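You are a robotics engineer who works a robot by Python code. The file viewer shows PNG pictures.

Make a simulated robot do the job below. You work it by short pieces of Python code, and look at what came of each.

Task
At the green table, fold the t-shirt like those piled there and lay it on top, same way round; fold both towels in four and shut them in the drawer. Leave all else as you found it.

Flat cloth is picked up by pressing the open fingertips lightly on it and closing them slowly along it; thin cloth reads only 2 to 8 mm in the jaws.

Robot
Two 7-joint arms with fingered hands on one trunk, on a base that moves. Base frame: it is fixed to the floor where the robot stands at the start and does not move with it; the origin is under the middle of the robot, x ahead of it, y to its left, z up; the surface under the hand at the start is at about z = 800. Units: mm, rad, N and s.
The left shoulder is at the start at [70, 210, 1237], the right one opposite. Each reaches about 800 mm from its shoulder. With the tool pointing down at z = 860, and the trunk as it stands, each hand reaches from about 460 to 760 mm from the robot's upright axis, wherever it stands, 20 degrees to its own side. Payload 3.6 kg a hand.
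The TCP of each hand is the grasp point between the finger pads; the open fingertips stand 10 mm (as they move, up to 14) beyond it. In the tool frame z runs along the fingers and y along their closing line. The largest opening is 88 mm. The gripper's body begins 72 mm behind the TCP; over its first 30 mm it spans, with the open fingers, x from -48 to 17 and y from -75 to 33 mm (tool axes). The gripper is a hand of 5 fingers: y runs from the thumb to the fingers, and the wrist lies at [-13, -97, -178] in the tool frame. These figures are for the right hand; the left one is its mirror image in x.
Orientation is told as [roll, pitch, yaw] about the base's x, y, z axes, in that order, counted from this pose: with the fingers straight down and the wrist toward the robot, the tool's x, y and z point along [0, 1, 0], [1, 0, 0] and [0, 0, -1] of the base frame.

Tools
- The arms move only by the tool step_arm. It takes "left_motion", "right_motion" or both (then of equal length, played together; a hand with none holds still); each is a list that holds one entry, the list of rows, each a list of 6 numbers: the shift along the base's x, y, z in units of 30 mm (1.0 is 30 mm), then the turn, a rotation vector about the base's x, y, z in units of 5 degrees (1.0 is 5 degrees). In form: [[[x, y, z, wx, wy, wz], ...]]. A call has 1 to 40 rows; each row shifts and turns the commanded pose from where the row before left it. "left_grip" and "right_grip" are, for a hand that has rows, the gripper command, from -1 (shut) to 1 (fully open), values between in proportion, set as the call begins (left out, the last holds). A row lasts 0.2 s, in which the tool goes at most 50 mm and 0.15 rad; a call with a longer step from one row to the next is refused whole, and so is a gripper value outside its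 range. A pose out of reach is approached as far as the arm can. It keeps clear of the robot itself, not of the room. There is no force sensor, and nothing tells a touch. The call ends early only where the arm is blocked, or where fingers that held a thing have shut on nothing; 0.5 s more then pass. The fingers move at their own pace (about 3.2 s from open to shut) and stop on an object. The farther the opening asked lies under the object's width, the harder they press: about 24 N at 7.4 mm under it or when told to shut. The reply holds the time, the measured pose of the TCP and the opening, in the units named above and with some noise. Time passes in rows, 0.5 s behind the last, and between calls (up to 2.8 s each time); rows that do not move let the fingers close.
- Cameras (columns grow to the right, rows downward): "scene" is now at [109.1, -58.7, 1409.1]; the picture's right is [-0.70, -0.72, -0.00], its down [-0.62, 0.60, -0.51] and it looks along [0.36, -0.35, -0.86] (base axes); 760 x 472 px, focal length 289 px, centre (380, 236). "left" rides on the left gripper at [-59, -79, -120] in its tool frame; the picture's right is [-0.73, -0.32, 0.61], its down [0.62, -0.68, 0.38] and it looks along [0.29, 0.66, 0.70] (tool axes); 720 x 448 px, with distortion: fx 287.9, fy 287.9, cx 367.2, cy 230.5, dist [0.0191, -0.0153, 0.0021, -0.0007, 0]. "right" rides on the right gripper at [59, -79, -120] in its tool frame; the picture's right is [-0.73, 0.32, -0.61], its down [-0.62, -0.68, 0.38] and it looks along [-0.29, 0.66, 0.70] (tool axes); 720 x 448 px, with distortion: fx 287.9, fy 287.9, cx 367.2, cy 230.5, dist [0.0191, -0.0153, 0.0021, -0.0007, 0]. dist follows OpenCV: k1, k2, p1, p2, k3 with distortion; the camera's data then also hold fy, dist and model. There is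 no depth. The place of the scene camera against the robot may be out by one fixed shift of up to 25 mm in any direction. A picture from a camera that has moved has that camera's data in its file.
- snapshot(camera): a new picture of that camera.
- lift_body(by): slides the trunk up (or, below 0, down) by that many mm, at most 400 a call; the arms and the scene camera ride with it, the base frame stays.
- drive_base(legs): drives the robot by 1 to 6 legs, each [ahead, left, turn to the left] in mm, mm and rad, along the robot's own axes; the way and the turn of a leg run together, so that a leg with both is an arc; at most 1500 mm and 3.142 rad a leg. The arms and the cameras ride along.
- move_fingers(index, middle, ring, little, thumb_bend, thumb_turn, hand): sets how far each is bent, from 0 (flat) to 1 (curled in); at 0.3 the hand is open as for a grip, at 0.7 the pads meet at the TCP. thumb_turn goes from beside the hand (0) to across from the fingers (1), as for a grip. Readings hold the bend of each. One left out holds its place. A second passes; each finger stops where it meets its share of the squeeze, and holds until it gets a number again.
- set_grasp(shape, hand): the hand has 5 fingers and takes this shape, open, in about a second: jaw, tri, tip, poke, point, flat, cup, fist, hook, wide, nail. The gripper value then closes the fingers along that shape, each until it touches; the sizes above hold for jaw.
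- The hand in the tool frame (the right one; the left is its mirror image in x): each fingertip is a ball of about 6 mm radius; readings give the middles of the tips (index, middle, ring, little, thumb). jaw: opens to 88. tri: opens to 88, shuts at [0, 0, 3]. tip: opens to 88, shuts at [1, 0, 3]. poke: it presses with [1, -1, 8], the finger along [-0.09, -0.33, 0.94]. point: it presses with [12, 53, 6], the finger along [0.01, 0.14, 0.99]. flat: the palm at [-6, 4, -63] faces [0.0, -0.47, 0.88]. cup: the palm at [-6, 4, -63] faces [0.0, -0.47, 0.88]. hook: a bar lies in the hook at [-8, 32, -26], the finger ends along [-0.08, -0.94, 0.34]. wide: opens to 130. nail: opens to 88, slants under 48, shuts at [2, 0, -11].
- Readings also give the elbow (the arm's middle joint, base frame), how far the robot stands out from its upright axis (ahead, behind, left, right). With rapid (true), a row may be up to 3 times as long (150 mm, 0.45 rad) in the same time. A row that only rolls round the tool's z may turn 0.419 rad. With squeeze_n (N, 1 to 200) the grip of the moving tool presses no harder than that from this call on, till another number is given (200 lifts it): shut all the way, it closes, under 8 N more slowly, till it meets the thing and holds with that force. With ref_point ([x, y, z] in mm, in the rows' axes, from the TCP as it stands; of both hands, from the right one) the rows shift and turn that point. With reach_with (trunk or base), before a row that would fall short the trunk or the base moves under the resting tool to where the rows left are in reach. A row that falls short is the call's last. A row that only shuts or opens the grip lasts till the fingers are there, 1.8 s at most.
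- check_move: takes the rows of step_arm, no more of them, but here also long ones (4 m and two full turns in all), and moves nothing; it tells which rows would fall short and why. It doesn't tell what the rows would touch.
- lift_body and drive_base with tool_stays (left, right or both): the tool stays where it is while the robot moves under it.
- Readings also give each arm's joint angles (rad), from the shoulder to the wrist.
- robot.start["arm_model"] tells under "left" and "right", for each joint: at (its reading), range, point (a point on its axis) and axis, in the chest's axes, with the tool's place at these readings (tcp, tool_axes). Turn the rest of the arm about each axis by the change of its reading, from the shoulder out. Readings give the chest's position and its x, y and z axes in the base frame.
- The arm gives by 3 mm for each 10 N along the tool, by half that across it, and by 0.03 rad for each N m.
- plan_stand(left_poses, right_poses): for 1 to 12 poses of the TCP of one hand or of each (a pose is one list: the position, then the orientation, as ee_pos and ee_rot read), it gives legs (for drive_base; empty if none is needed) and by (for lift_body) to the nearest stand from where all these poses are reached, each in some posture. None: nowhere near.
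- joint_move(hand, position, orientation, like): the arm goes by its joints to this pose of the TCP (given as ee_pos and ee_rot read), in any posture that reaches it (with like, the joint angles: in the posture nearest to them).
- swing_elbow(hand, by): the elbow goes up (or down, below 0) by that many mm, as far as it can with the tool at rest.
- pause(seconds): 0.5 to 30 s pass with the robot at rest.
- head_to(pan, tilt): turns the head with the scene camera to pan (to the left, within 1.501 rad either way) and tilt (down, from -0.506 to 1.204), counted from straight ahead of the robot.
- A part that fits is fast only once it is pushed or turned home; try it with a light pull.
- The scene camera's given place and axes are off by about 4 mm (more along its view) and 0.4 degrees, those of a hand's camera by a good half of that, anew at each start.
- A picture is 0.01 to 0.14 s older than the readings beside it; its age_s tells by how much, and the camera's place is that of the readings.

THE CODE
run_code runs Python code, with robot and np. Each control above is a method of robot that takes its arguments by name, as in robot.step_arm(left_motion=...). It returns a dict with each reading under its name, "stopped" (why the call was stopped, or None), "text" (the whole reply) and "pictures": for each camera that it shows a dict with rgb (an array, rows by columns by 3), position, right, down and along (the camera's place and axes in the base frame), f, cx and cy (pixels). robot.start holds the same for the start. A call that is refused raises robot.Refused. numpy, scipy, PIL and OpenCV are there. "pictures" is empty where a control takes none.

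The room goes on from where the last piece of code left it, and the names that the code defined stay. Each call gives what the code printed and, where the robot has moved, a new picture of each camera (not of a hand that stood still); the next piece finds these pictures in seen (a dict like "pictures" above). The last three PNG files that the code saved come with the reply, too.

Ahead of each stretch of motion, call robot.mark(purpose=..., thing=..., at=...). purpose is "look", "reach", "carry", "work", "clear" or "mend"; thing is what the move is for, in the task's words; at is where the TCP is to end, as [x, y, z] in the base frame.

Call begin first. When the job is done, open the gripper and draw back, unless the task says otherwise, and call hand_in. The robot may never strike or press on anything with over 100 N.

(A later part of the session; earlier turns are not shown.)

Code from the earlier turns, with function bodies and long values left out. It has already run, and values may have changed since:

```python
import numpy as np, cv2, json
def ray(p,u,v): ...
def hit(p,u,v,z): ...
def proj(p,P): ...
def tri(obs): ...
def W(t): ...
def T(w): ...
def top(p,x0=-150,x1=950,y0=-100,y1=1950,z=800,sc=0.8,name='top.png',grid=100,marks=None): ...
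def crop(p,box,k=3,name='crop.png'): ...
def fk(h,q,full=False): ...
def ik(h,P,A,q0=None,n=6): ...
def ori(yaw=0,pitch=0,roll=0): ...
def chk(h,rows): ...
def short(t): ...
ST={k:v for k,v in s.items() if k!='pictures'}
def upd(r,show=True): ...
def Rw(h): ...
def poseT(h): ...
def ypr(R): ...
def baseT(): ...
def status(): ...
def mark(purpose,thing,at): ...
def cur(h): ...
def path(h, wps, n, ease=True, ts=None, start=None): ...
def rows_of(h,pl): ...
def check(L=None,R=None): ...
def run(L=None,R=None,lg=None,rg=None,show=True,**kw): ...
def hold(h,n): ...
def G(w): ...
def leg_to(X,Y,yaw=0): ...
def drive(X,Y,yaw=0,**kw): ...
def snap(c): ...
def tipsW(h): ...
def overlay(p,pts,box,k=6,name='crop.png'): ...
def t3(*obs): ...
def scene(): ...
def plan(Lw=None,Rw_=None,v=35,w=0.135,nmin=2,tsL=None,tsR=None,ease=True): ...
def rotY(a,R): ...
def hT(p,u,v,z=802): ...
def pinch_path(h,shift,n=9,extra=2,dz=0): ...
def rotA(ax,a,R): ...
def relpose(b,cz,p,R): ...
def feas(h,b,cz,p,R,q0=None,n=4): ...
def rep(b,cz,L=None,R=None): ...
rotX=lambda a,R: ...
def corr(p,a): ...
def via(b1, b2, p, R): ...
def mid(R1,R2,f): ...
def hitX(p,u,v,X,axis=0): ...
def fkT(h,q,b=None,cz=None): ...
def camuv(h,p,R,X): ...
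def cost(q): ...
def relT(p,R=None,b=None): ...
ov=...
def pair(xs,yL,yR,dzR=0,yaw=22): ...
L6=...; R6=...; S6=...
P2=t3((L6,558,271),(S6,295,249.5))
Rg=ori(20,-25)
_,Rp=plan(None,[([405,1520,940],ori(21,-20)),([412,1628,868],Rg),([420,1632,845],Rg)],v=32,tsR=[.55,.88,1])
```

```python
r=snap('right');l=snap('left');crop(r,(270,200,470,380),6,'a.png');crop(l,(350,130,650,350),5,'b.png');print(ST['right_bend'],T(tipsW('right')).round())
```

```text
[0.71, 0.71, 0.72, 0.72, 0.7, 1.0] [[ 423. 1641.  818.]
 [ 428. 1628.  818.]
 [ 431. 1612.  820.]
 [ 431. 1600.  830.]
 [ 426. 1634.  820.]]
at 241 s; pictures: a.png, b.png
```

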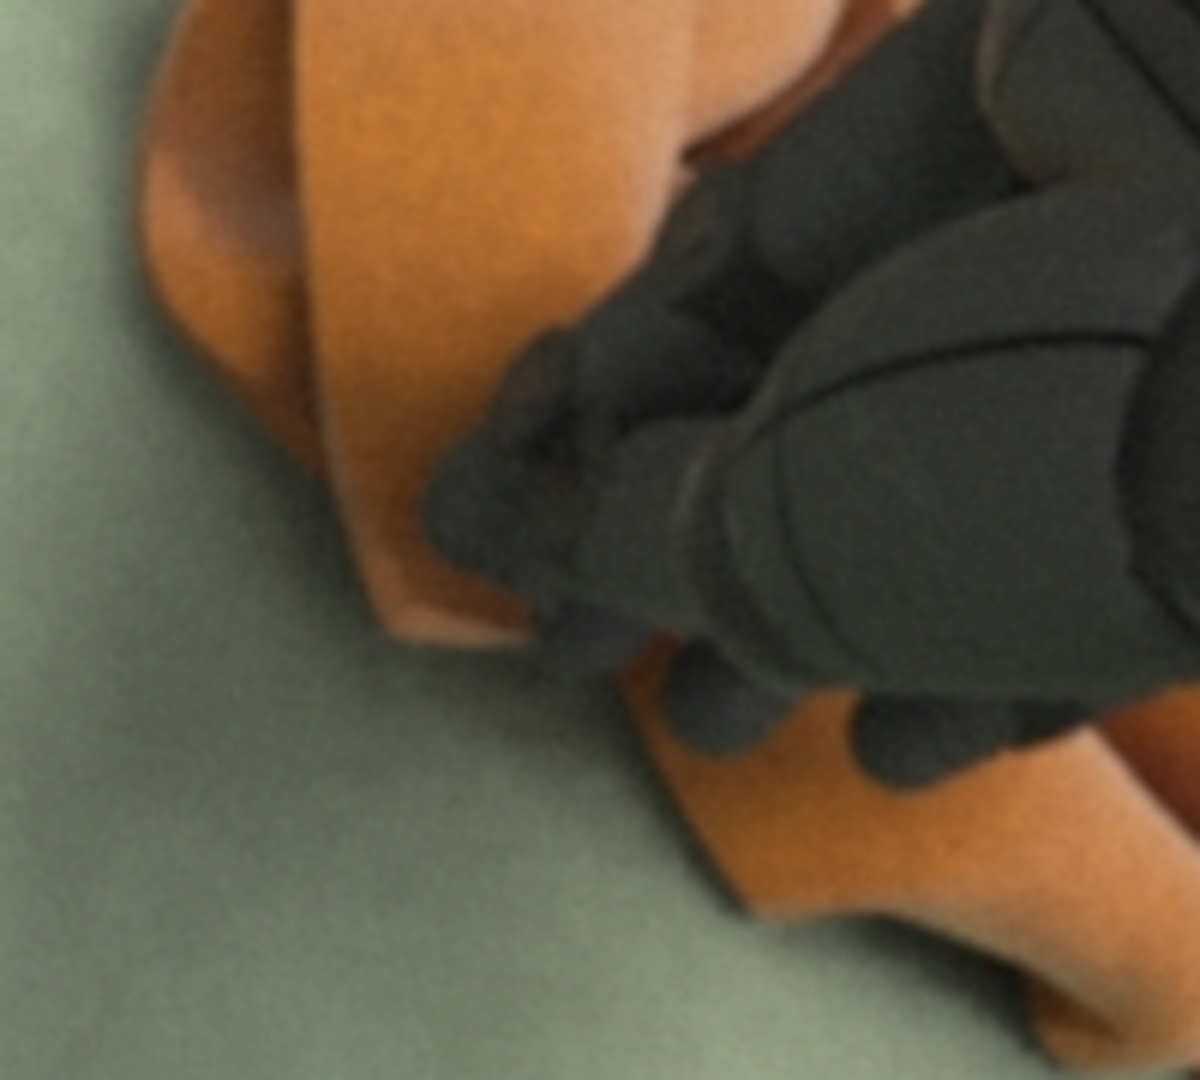

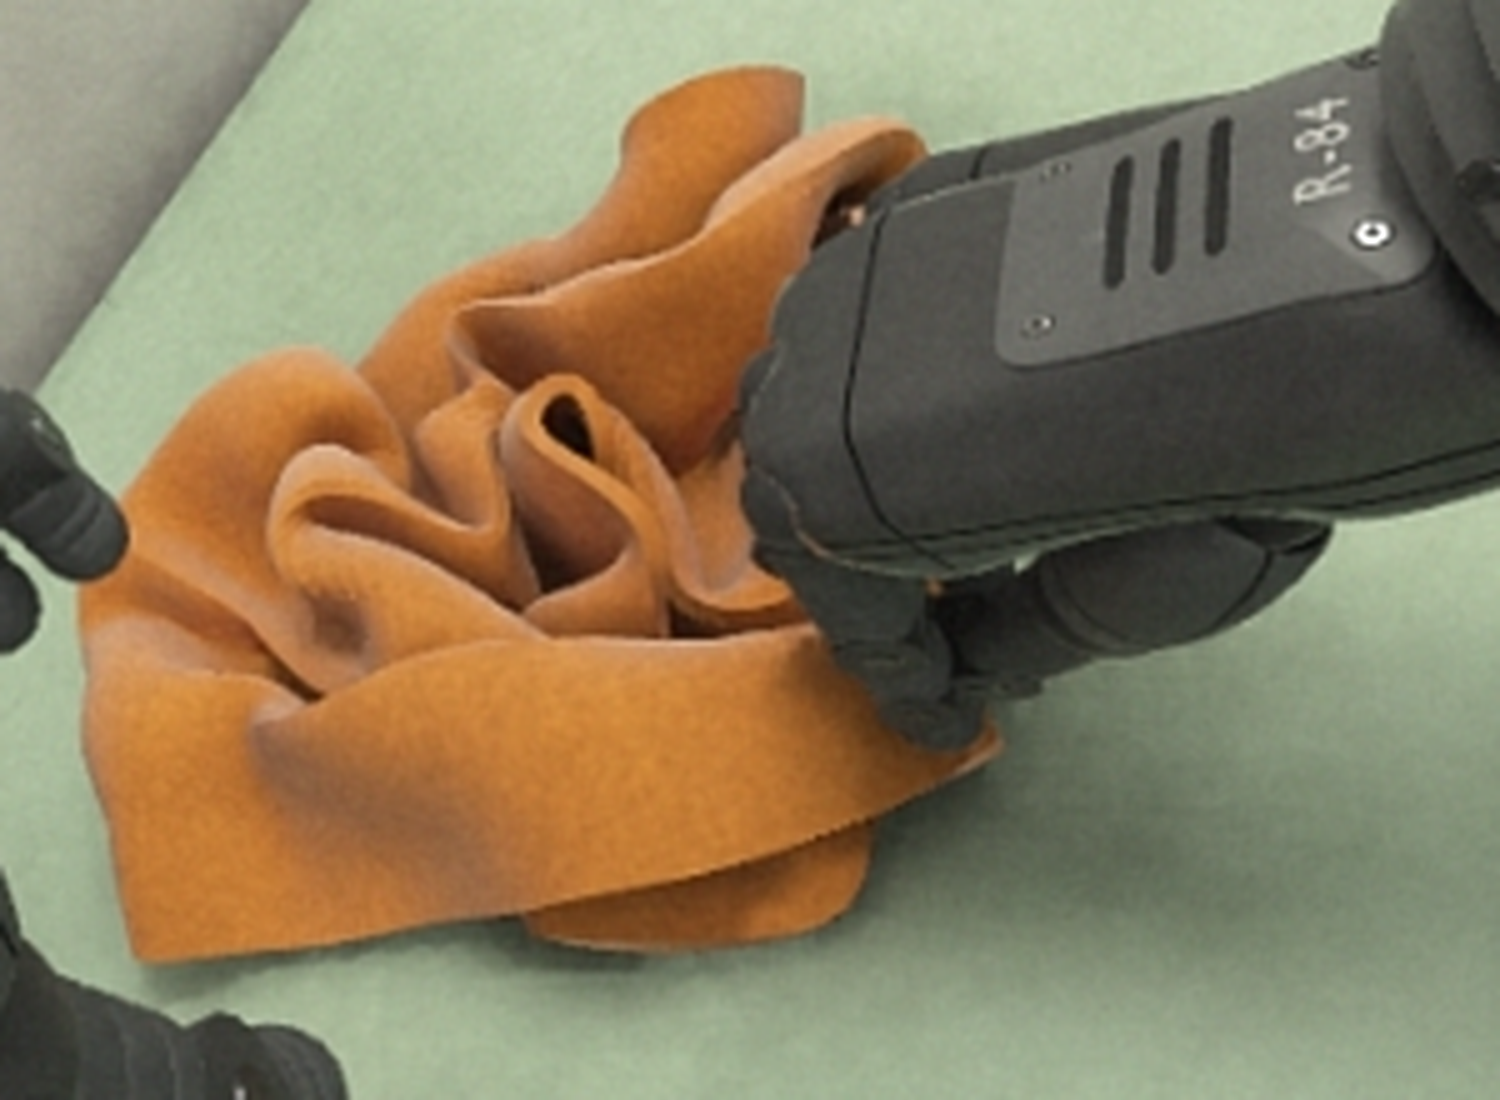

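```python
Rg=ori(20,-38)
_,Rp=plan(None,[([416,1634,842],ori(20,-30)),([396,1630,838],Rg)],v=10,nmin=8)
if check(None,Rp):
    mark('mend','orange towel',[396,1630,838])
    run(None,Rp,None,G(50))
    r=snap('right');l=snap('left');print(T(tipsW('right')).round());crop(r,(270,200,470,380),6,'a.png');crop(l,(350,130,650,350),5,'b.png')
```

```text
every row is in reach
l [ 409.9 1724.8  964.8] [-28.3 -15.    0.2] w 54.2 elb [  56. 1946. 1206.] q [ 0.66  1.45 -1.06  2.09  0.92 -0.4   0.43]
r [ 395.7 1629.   837.1] [ 20.1 -37.9  -0. ] w 49.5 elb [ 175. 1273.  994.] q [ 0.6  -0.07 -1.58  1.29 -0.76 -1.08  1.64]
base [-6.4900e+01  1.4359e+03 -2.0000e-01] chest z 1245.8 t 244.7
[[ 419. 1643.  854.]
 [ 423. 1630.  854.]
 [ 427. 1616.  856.]
 [ 427. 1602.  865.]
 [ 374. 1621.  816.]]
at 245 s; pictures: scene, right, a.png, b.png
```

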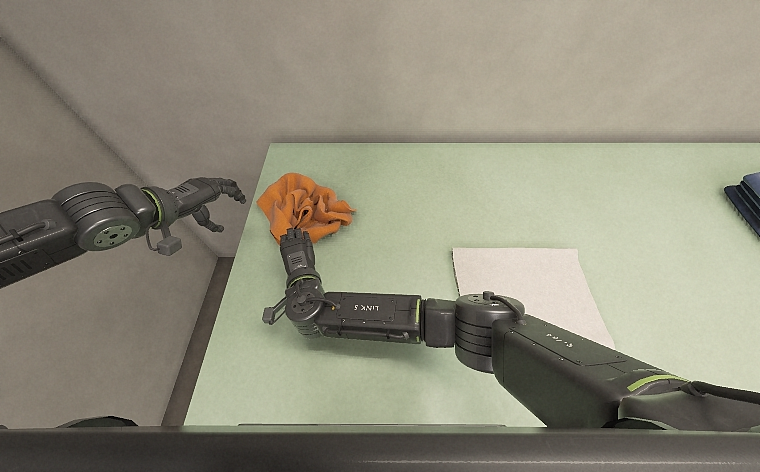

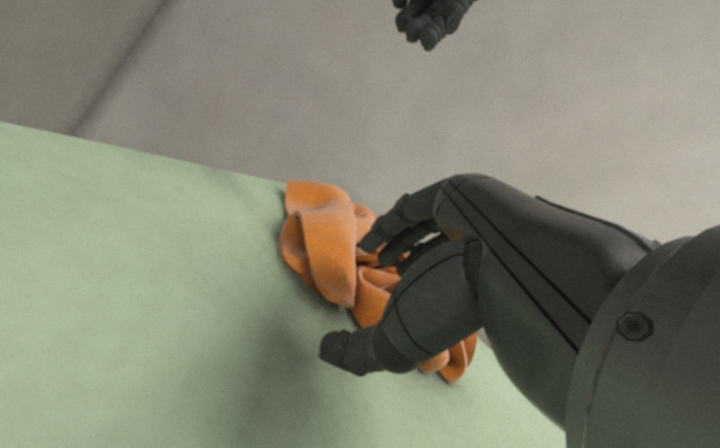

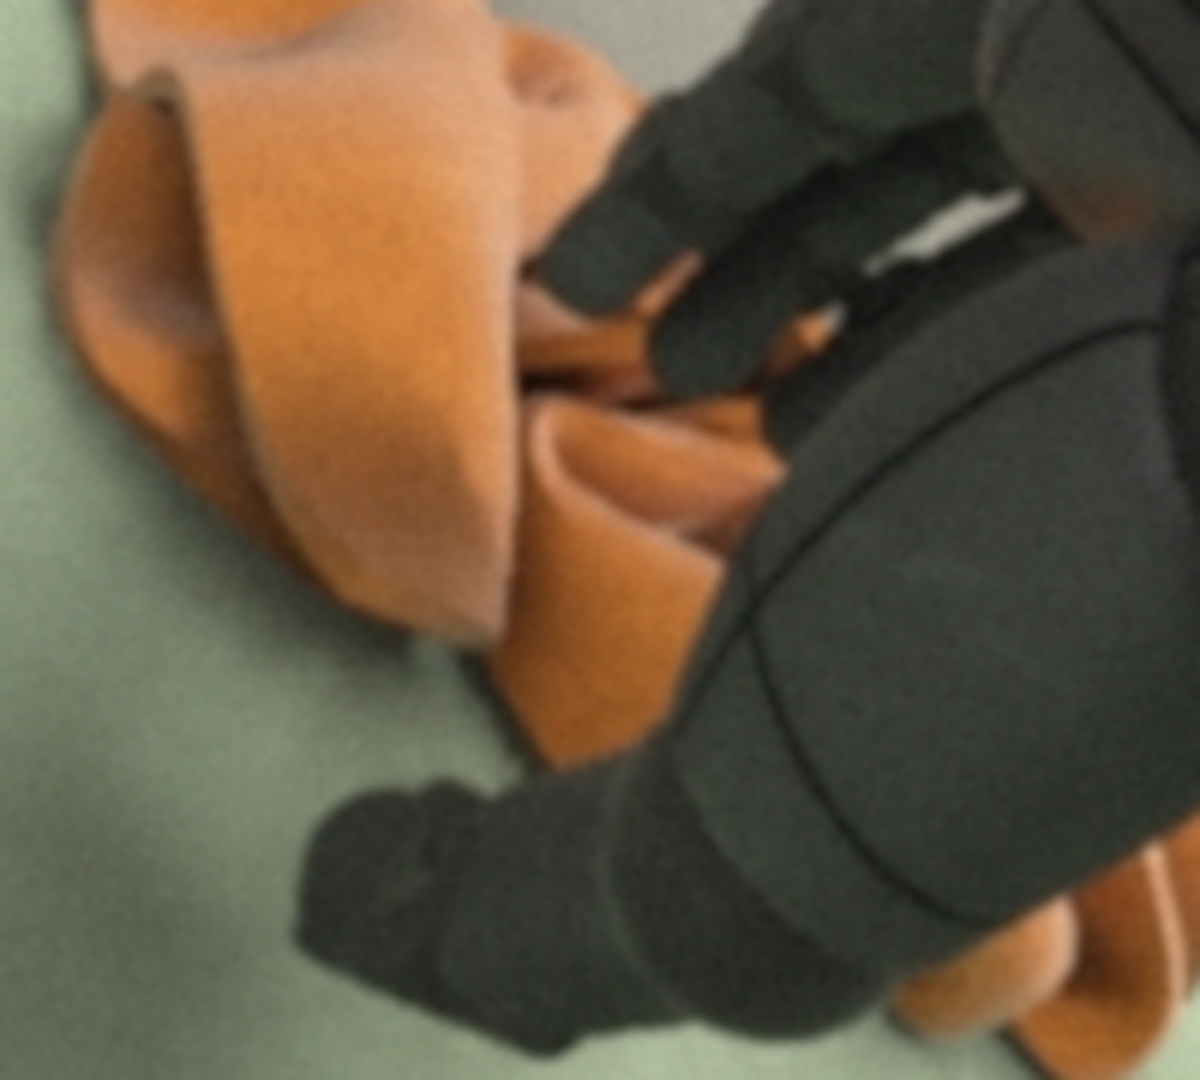

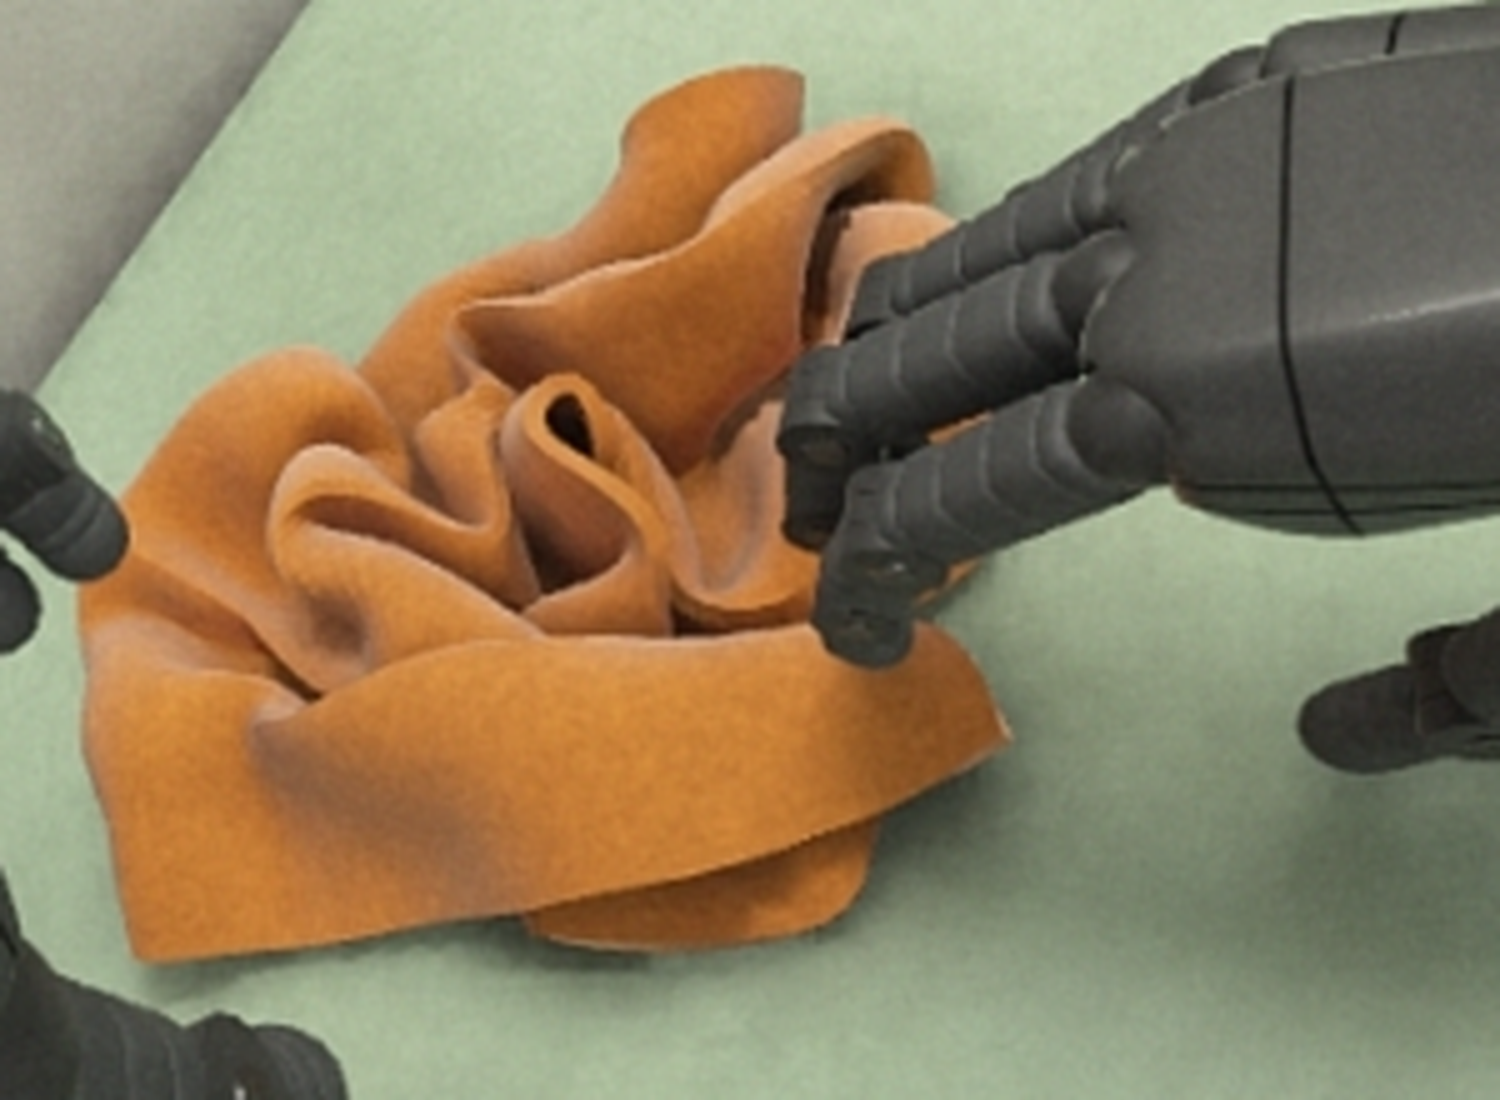

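```python
P2=t3((l,552,278),(r,326,299));Q2=t3((l,539,255),(r,353,306));t3((l,522,296),(r,312,280))
th=T(tipsW('right'))[4];p,R=poseT('right');print(th-p)
```

```text
[ 413.8 1636.4  811. ] [0.3 0.3]
[ 432.2 1620.   812.7] [0.3 0.3]
[ 433.6 1655.4  803.5] [3.9 3.9]
[-21.43681345  -7.9573493  -21.58341078]
at 245 s; pictures: none, as the robot has not moved
```

```python
off=th-p+(p-cur('right')[0])
w1=np.array([398,1630,806.3])-off;w2=np.array([433,1642,806.3])-off
_,Rp=plan(None,[(w1,None),(w2,None)],v=9)
if check(None,Rp):
    mark('mend','orange towel',w2)
    run(None,Rp)
    r=snap('right');l=snap('left');print(T(tipsW('right')).round());crop(r,(270,200,470,380),6,'a.png');crop(l,(350,130,650,350),5,'b.png')
```

```text
every row is in reach
l [ 409.6 1724.7  964.9] [-28.3 -15.    0.2] w 54.2 elb [  56. 1946. 1206.] q [ 0.66  1.45 -1.06  2.09  0.92 -0.4   0.43]
r [ 453.5 1650.1  828.6] [ 20.2 -37.7  -0. ] w 49.1 elb [ 189. 1318. 1019.] q [ 0.68 -0.21 -1.55  0.95 -0.75 -0.9   1.75]
base [-6.4900e+01  1.4359e+03 -2.0000e-01] chest z 1246.4 t 247.1
[[ 477. 1664.  845.]
 [ 481. 1651.  845.]
 [ 485. 1637.  847.]
 [ 485. 1624.  856.]
 [ 432. 1642.  808.]]
at 247 s; pictures: scene, right, a.png, b.png
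```

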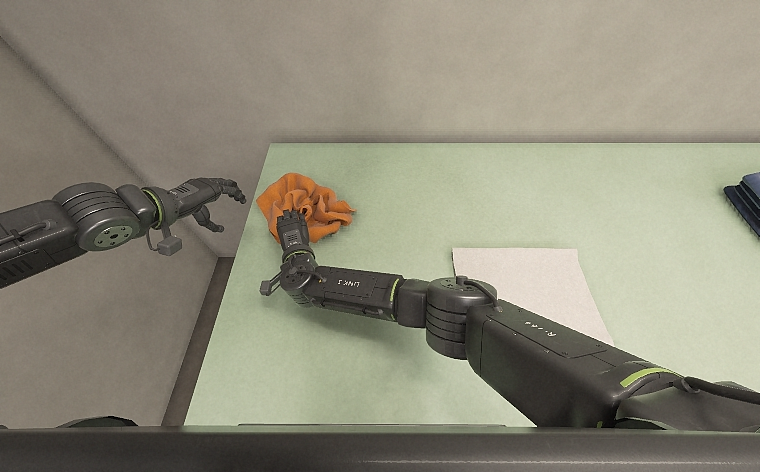

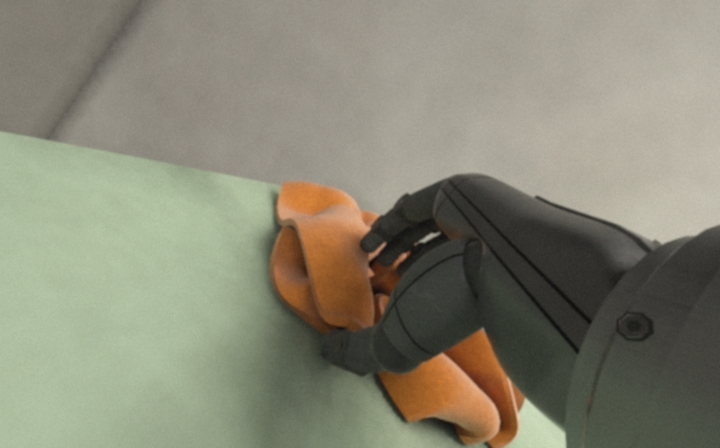

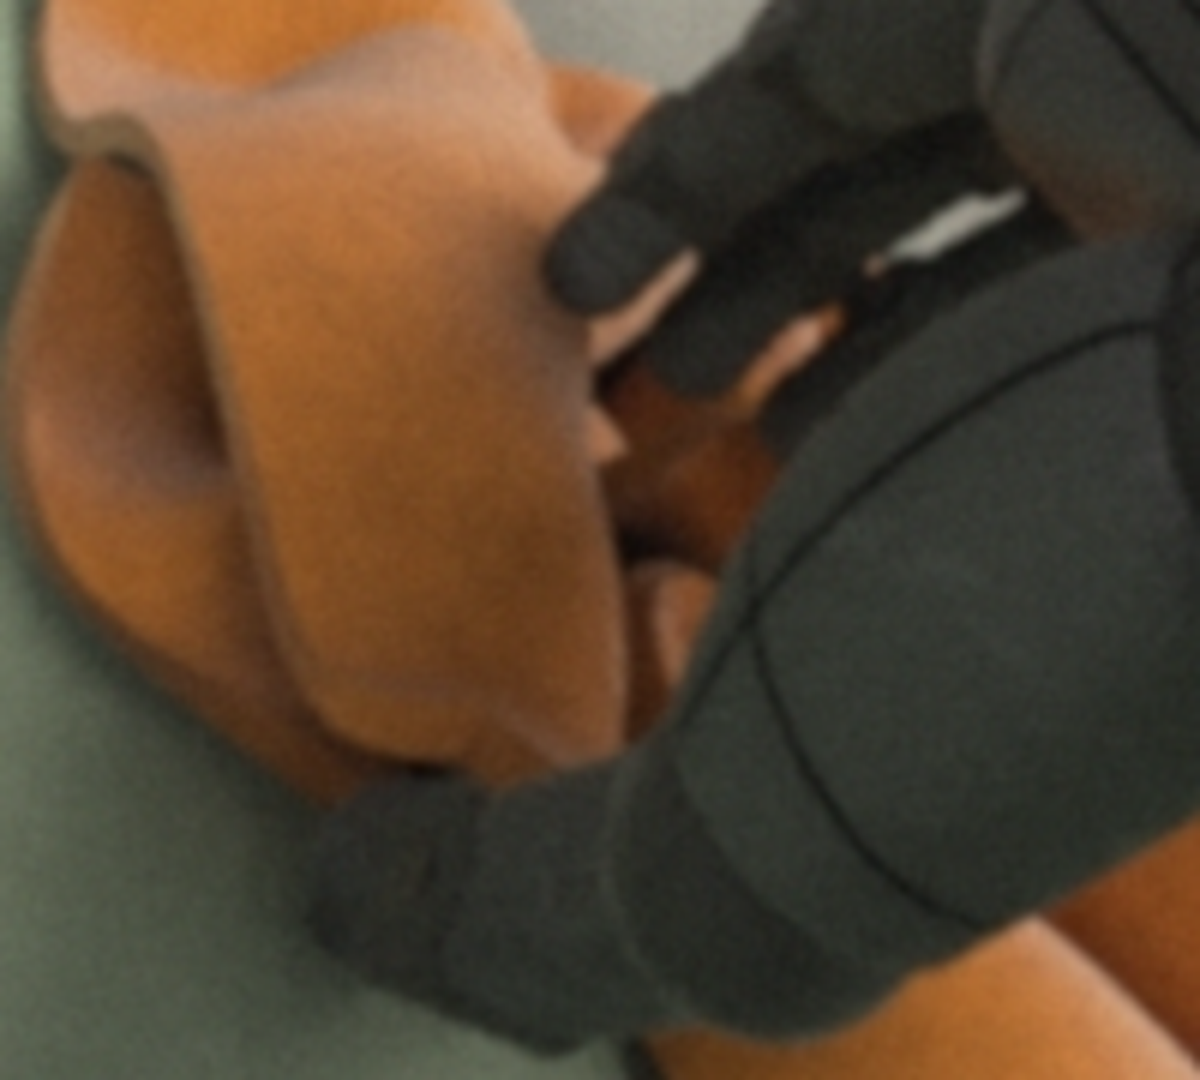

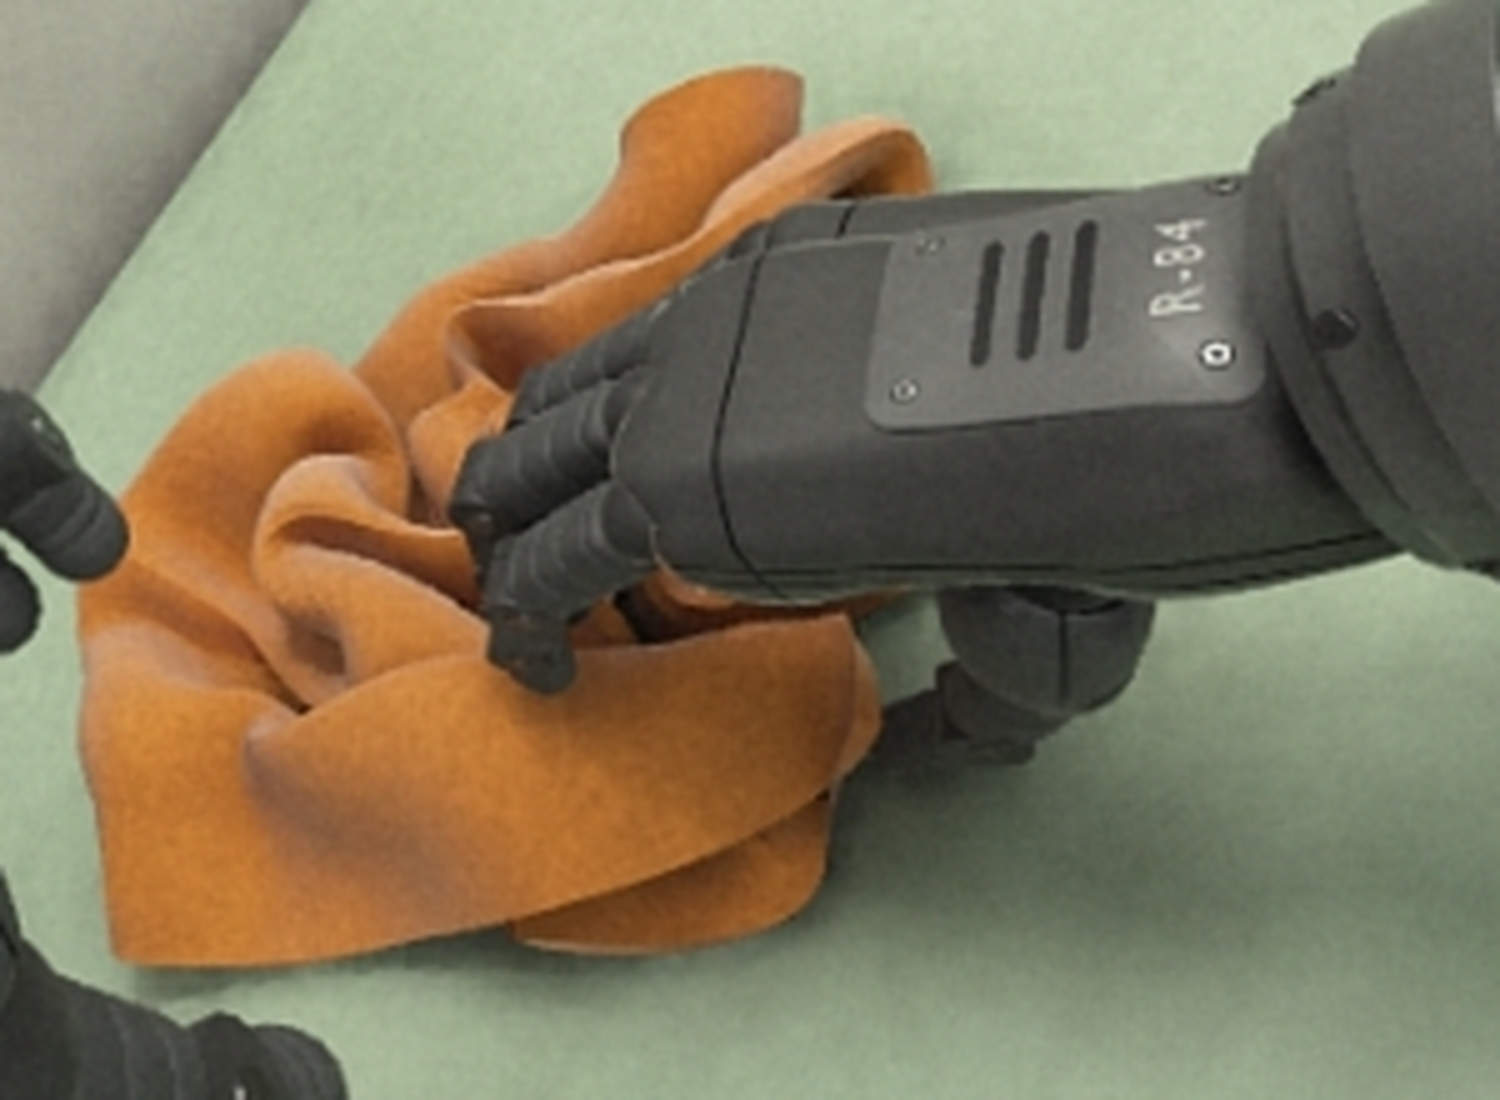

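```python
run(None,pinch_path('right',-7),None,-1)
r=snap('right');l=snap('left');print(T(tipsW('right')).round(),ST['right_bend']);crop(r,(270,200,470,380),6,'a.png');crop(l,(350,130,650,350),5,'b.png')
```

```text
l [ 409.9 1724.8  964.8] [-28.3 -15.    0.2] w 54.2 elb [  56. 1946. 1206.] q [ 0.66  1.45 -1.06  2.09  0.92 -0.4   0.43]
r [ 449.7 1648.3  823.4] [ 20.1 -37.9  -0. ] w 0.0 elb [ 187. 1316. 1016.] q [ 0.67 -0.21 -1.56  0.95 -0.77 -0.91  1.77]
base [-6.4900e+01  1.4359e+03 -2.0000e-01] chest z 1246.4 t 251.7
[[ 452. 1656.  822.]
 [ 458. 1639.  822.]
 [ 457. 1627.  822.]
 [ 456. 1612.  831.]
 [ 446. 1647.  814.]] [0.69, 0.7, 0.72, 0.72, 0.7, 1.0]
at 252 s; pictures: scene, right, a.png, b.png
```

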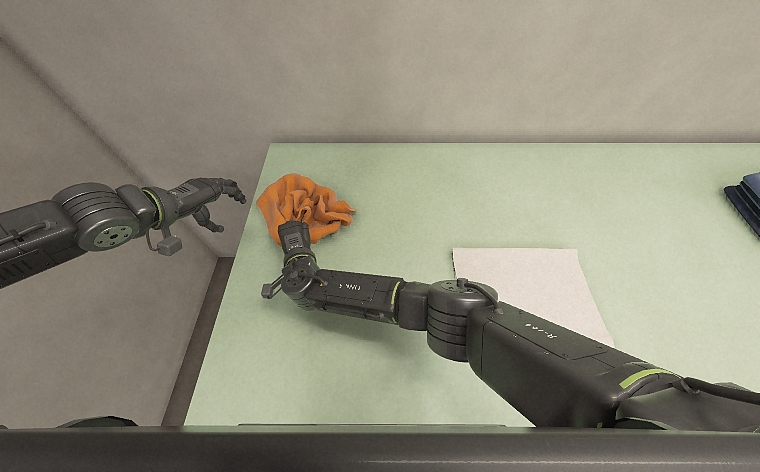

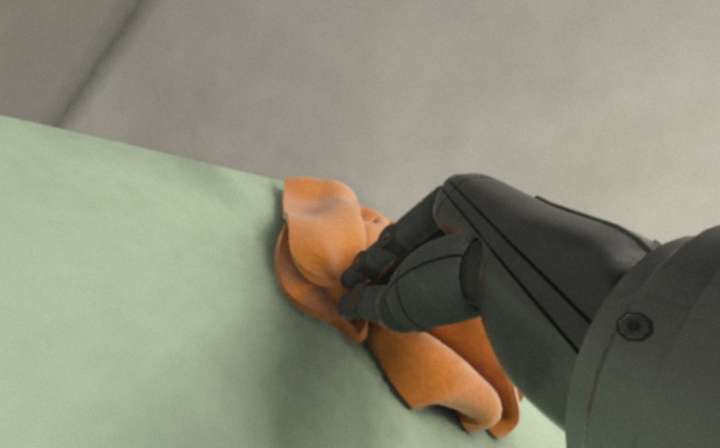

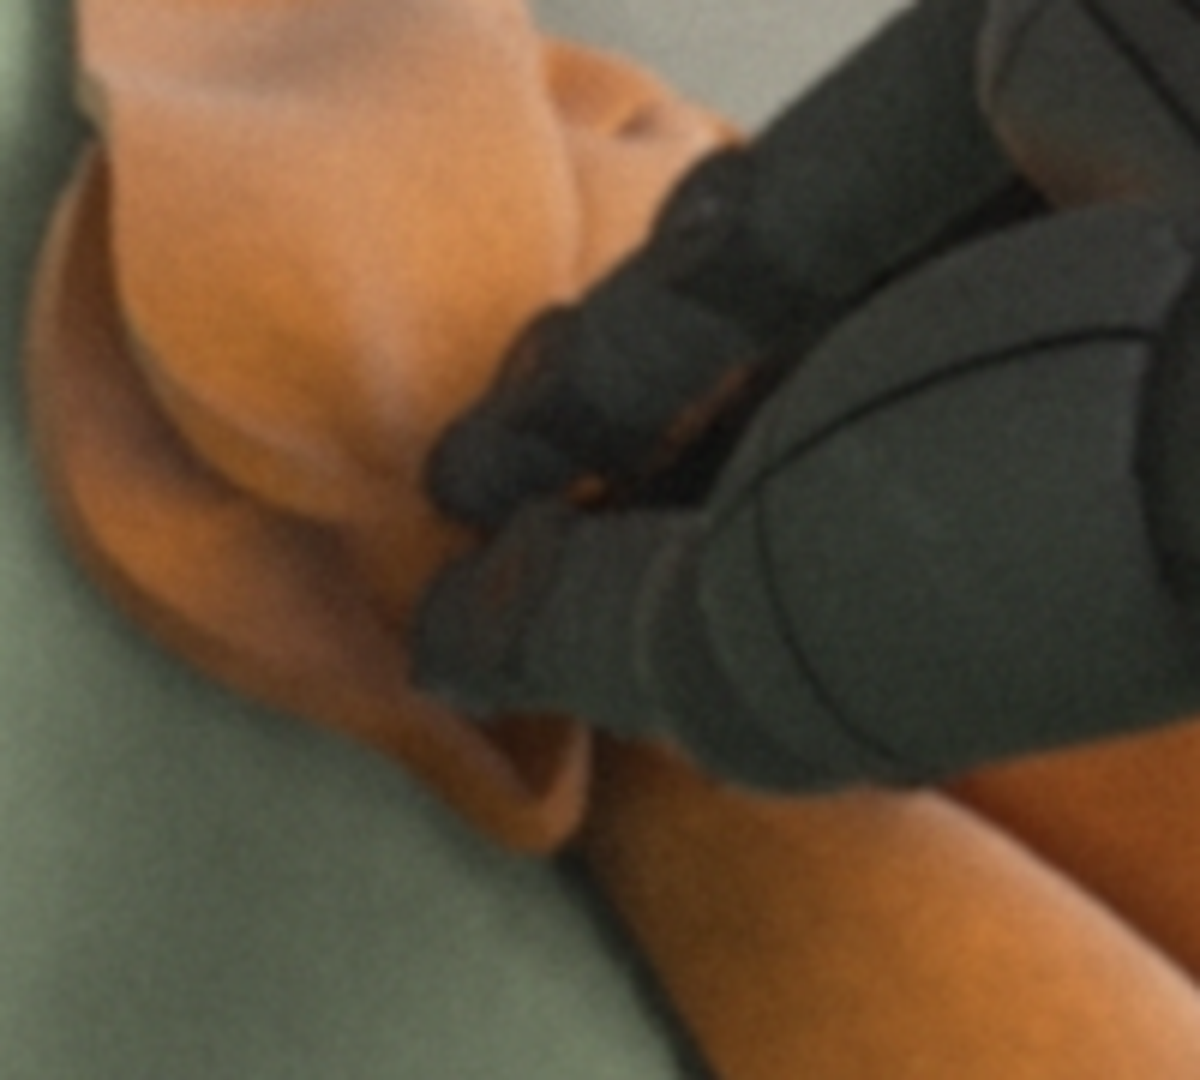

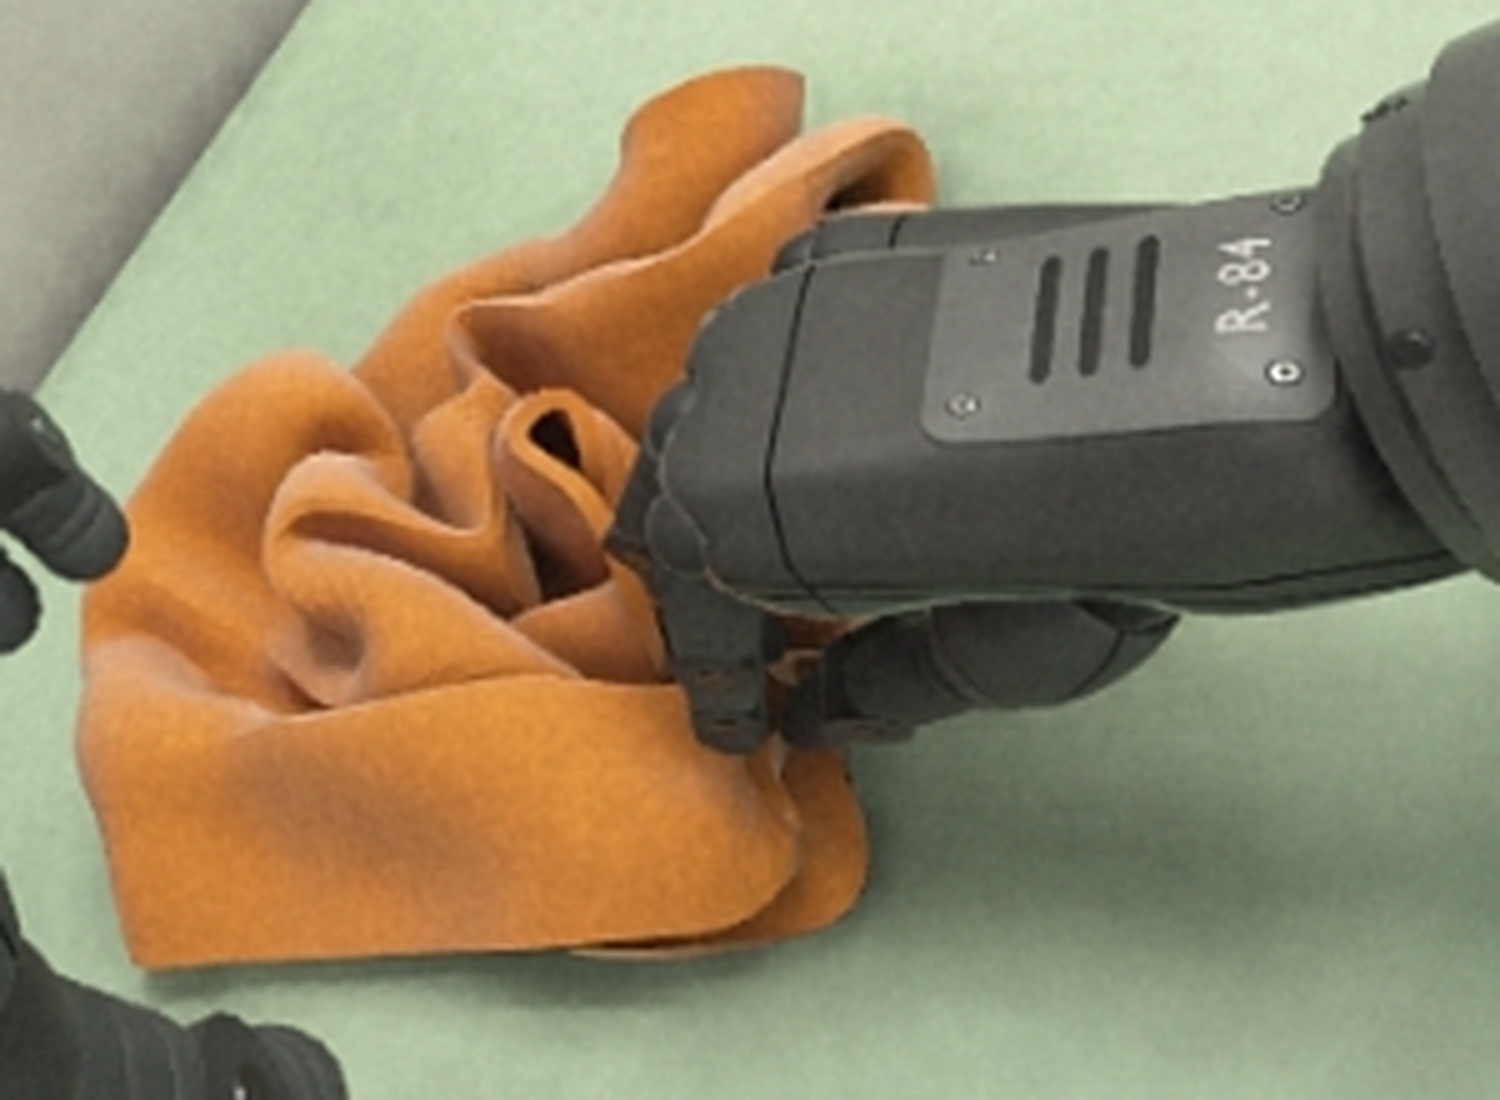

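```python
_,Rp=plan(None,[([449,1640,870],None),([440,1570,975],ori(22,-32))],v=20,tsR=[.3,1])
if check(None,Rp):
    mark('work','orange towel',[440,1570,975])
    run(None,Rp)
    l=snap('left');crop(l,(330,0,720,350),3.5,'b.png')
```

```text
every row is in reach
l [ 409.9 1724.6  964.8] [-28.3 -15.    0.2] w 54.2 elb [  56. 1946. 1207.] q [ 0.66  1.45 -1.06  2.09  0.92 -0.39  0.43]
r [ 439.7 1568.9  974.2] [ 22.2 -31.9   0. ] w 0.0 elb [ 234. 1202. 1043.] q [ 0.83  0.16 -1.39  1.79 -0.24 -1.21  1.22]
base [-6.4900e+01  1.4359e+03 -2.0000e-01] chest z 1246.6 t 254.6
at 255 s; pictures: scene, right, b.png
```

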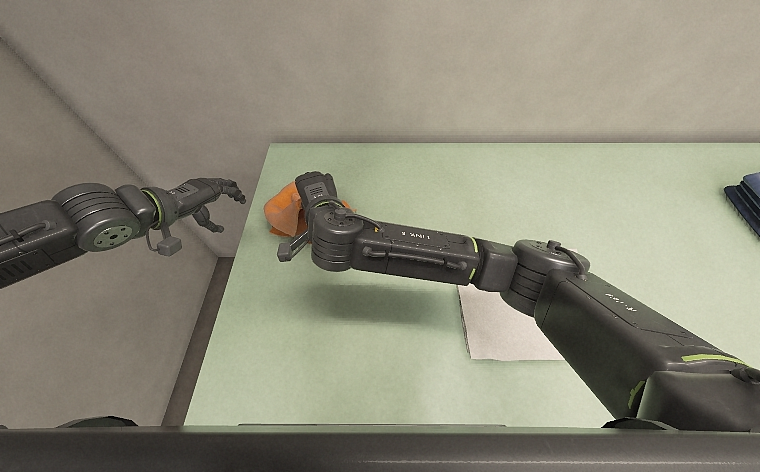

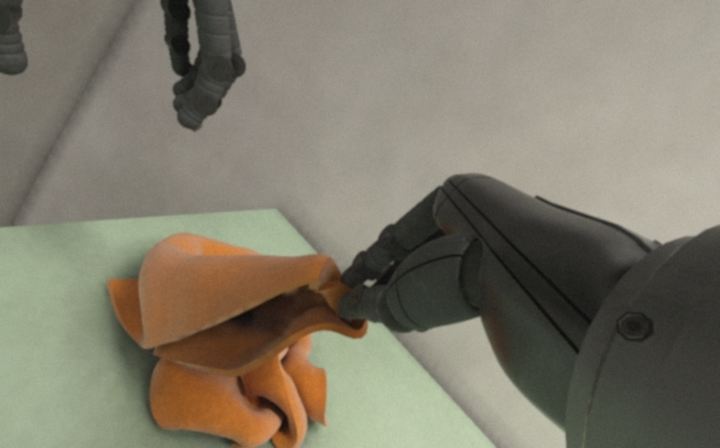

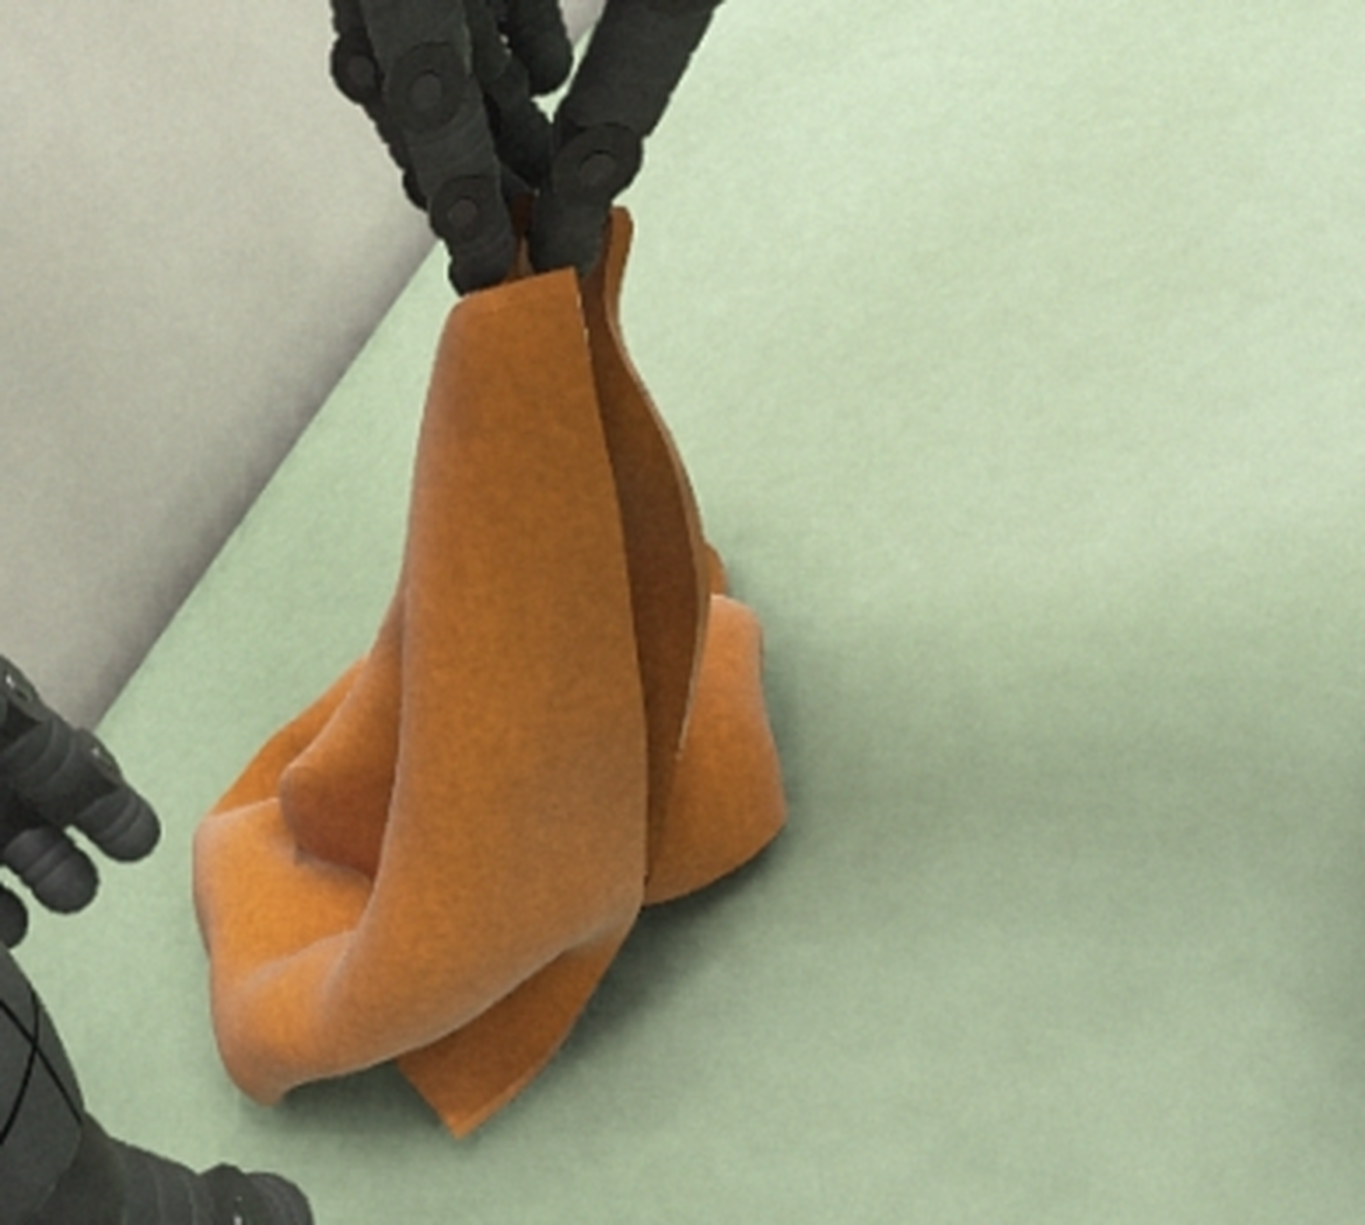

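```python
_,Rp=plan(None,[([470,1500,1170],ori(25,-38))],v=24)
if check(None,Rp):
    mark('work','orange towel',[470,1500,1170])
    run(None,Rp)
    l=snap('left');crop(l,(330,0,720,350),3.5,'b.png');S=scene();crop(S,(270,100,430,260),7,'a.png')
```

```text
every row is in reach
l [ 410.  1724.8  964.7] [-28.3 -15.    0.2] w 54.2 elb [  55. 1947. 1206.] q [ 0.66  1.46 -1.06  2.09  0.93 -0.39  0.43]
r [ 469.5 1499.2 1169.4] [ 25.  -37.9   0.1] w 0.0 elb [ 278. 1141. 1132.] q [ 1.14  0.35 -1.11  2.09  0.2  -1.32  1.01]
base [-6.4900e+01  1.4359e+03 -2.0000e-01] chest z 1245.2 t 257.7
at 258 s; pictures: scene, right, b.png, a.png
```

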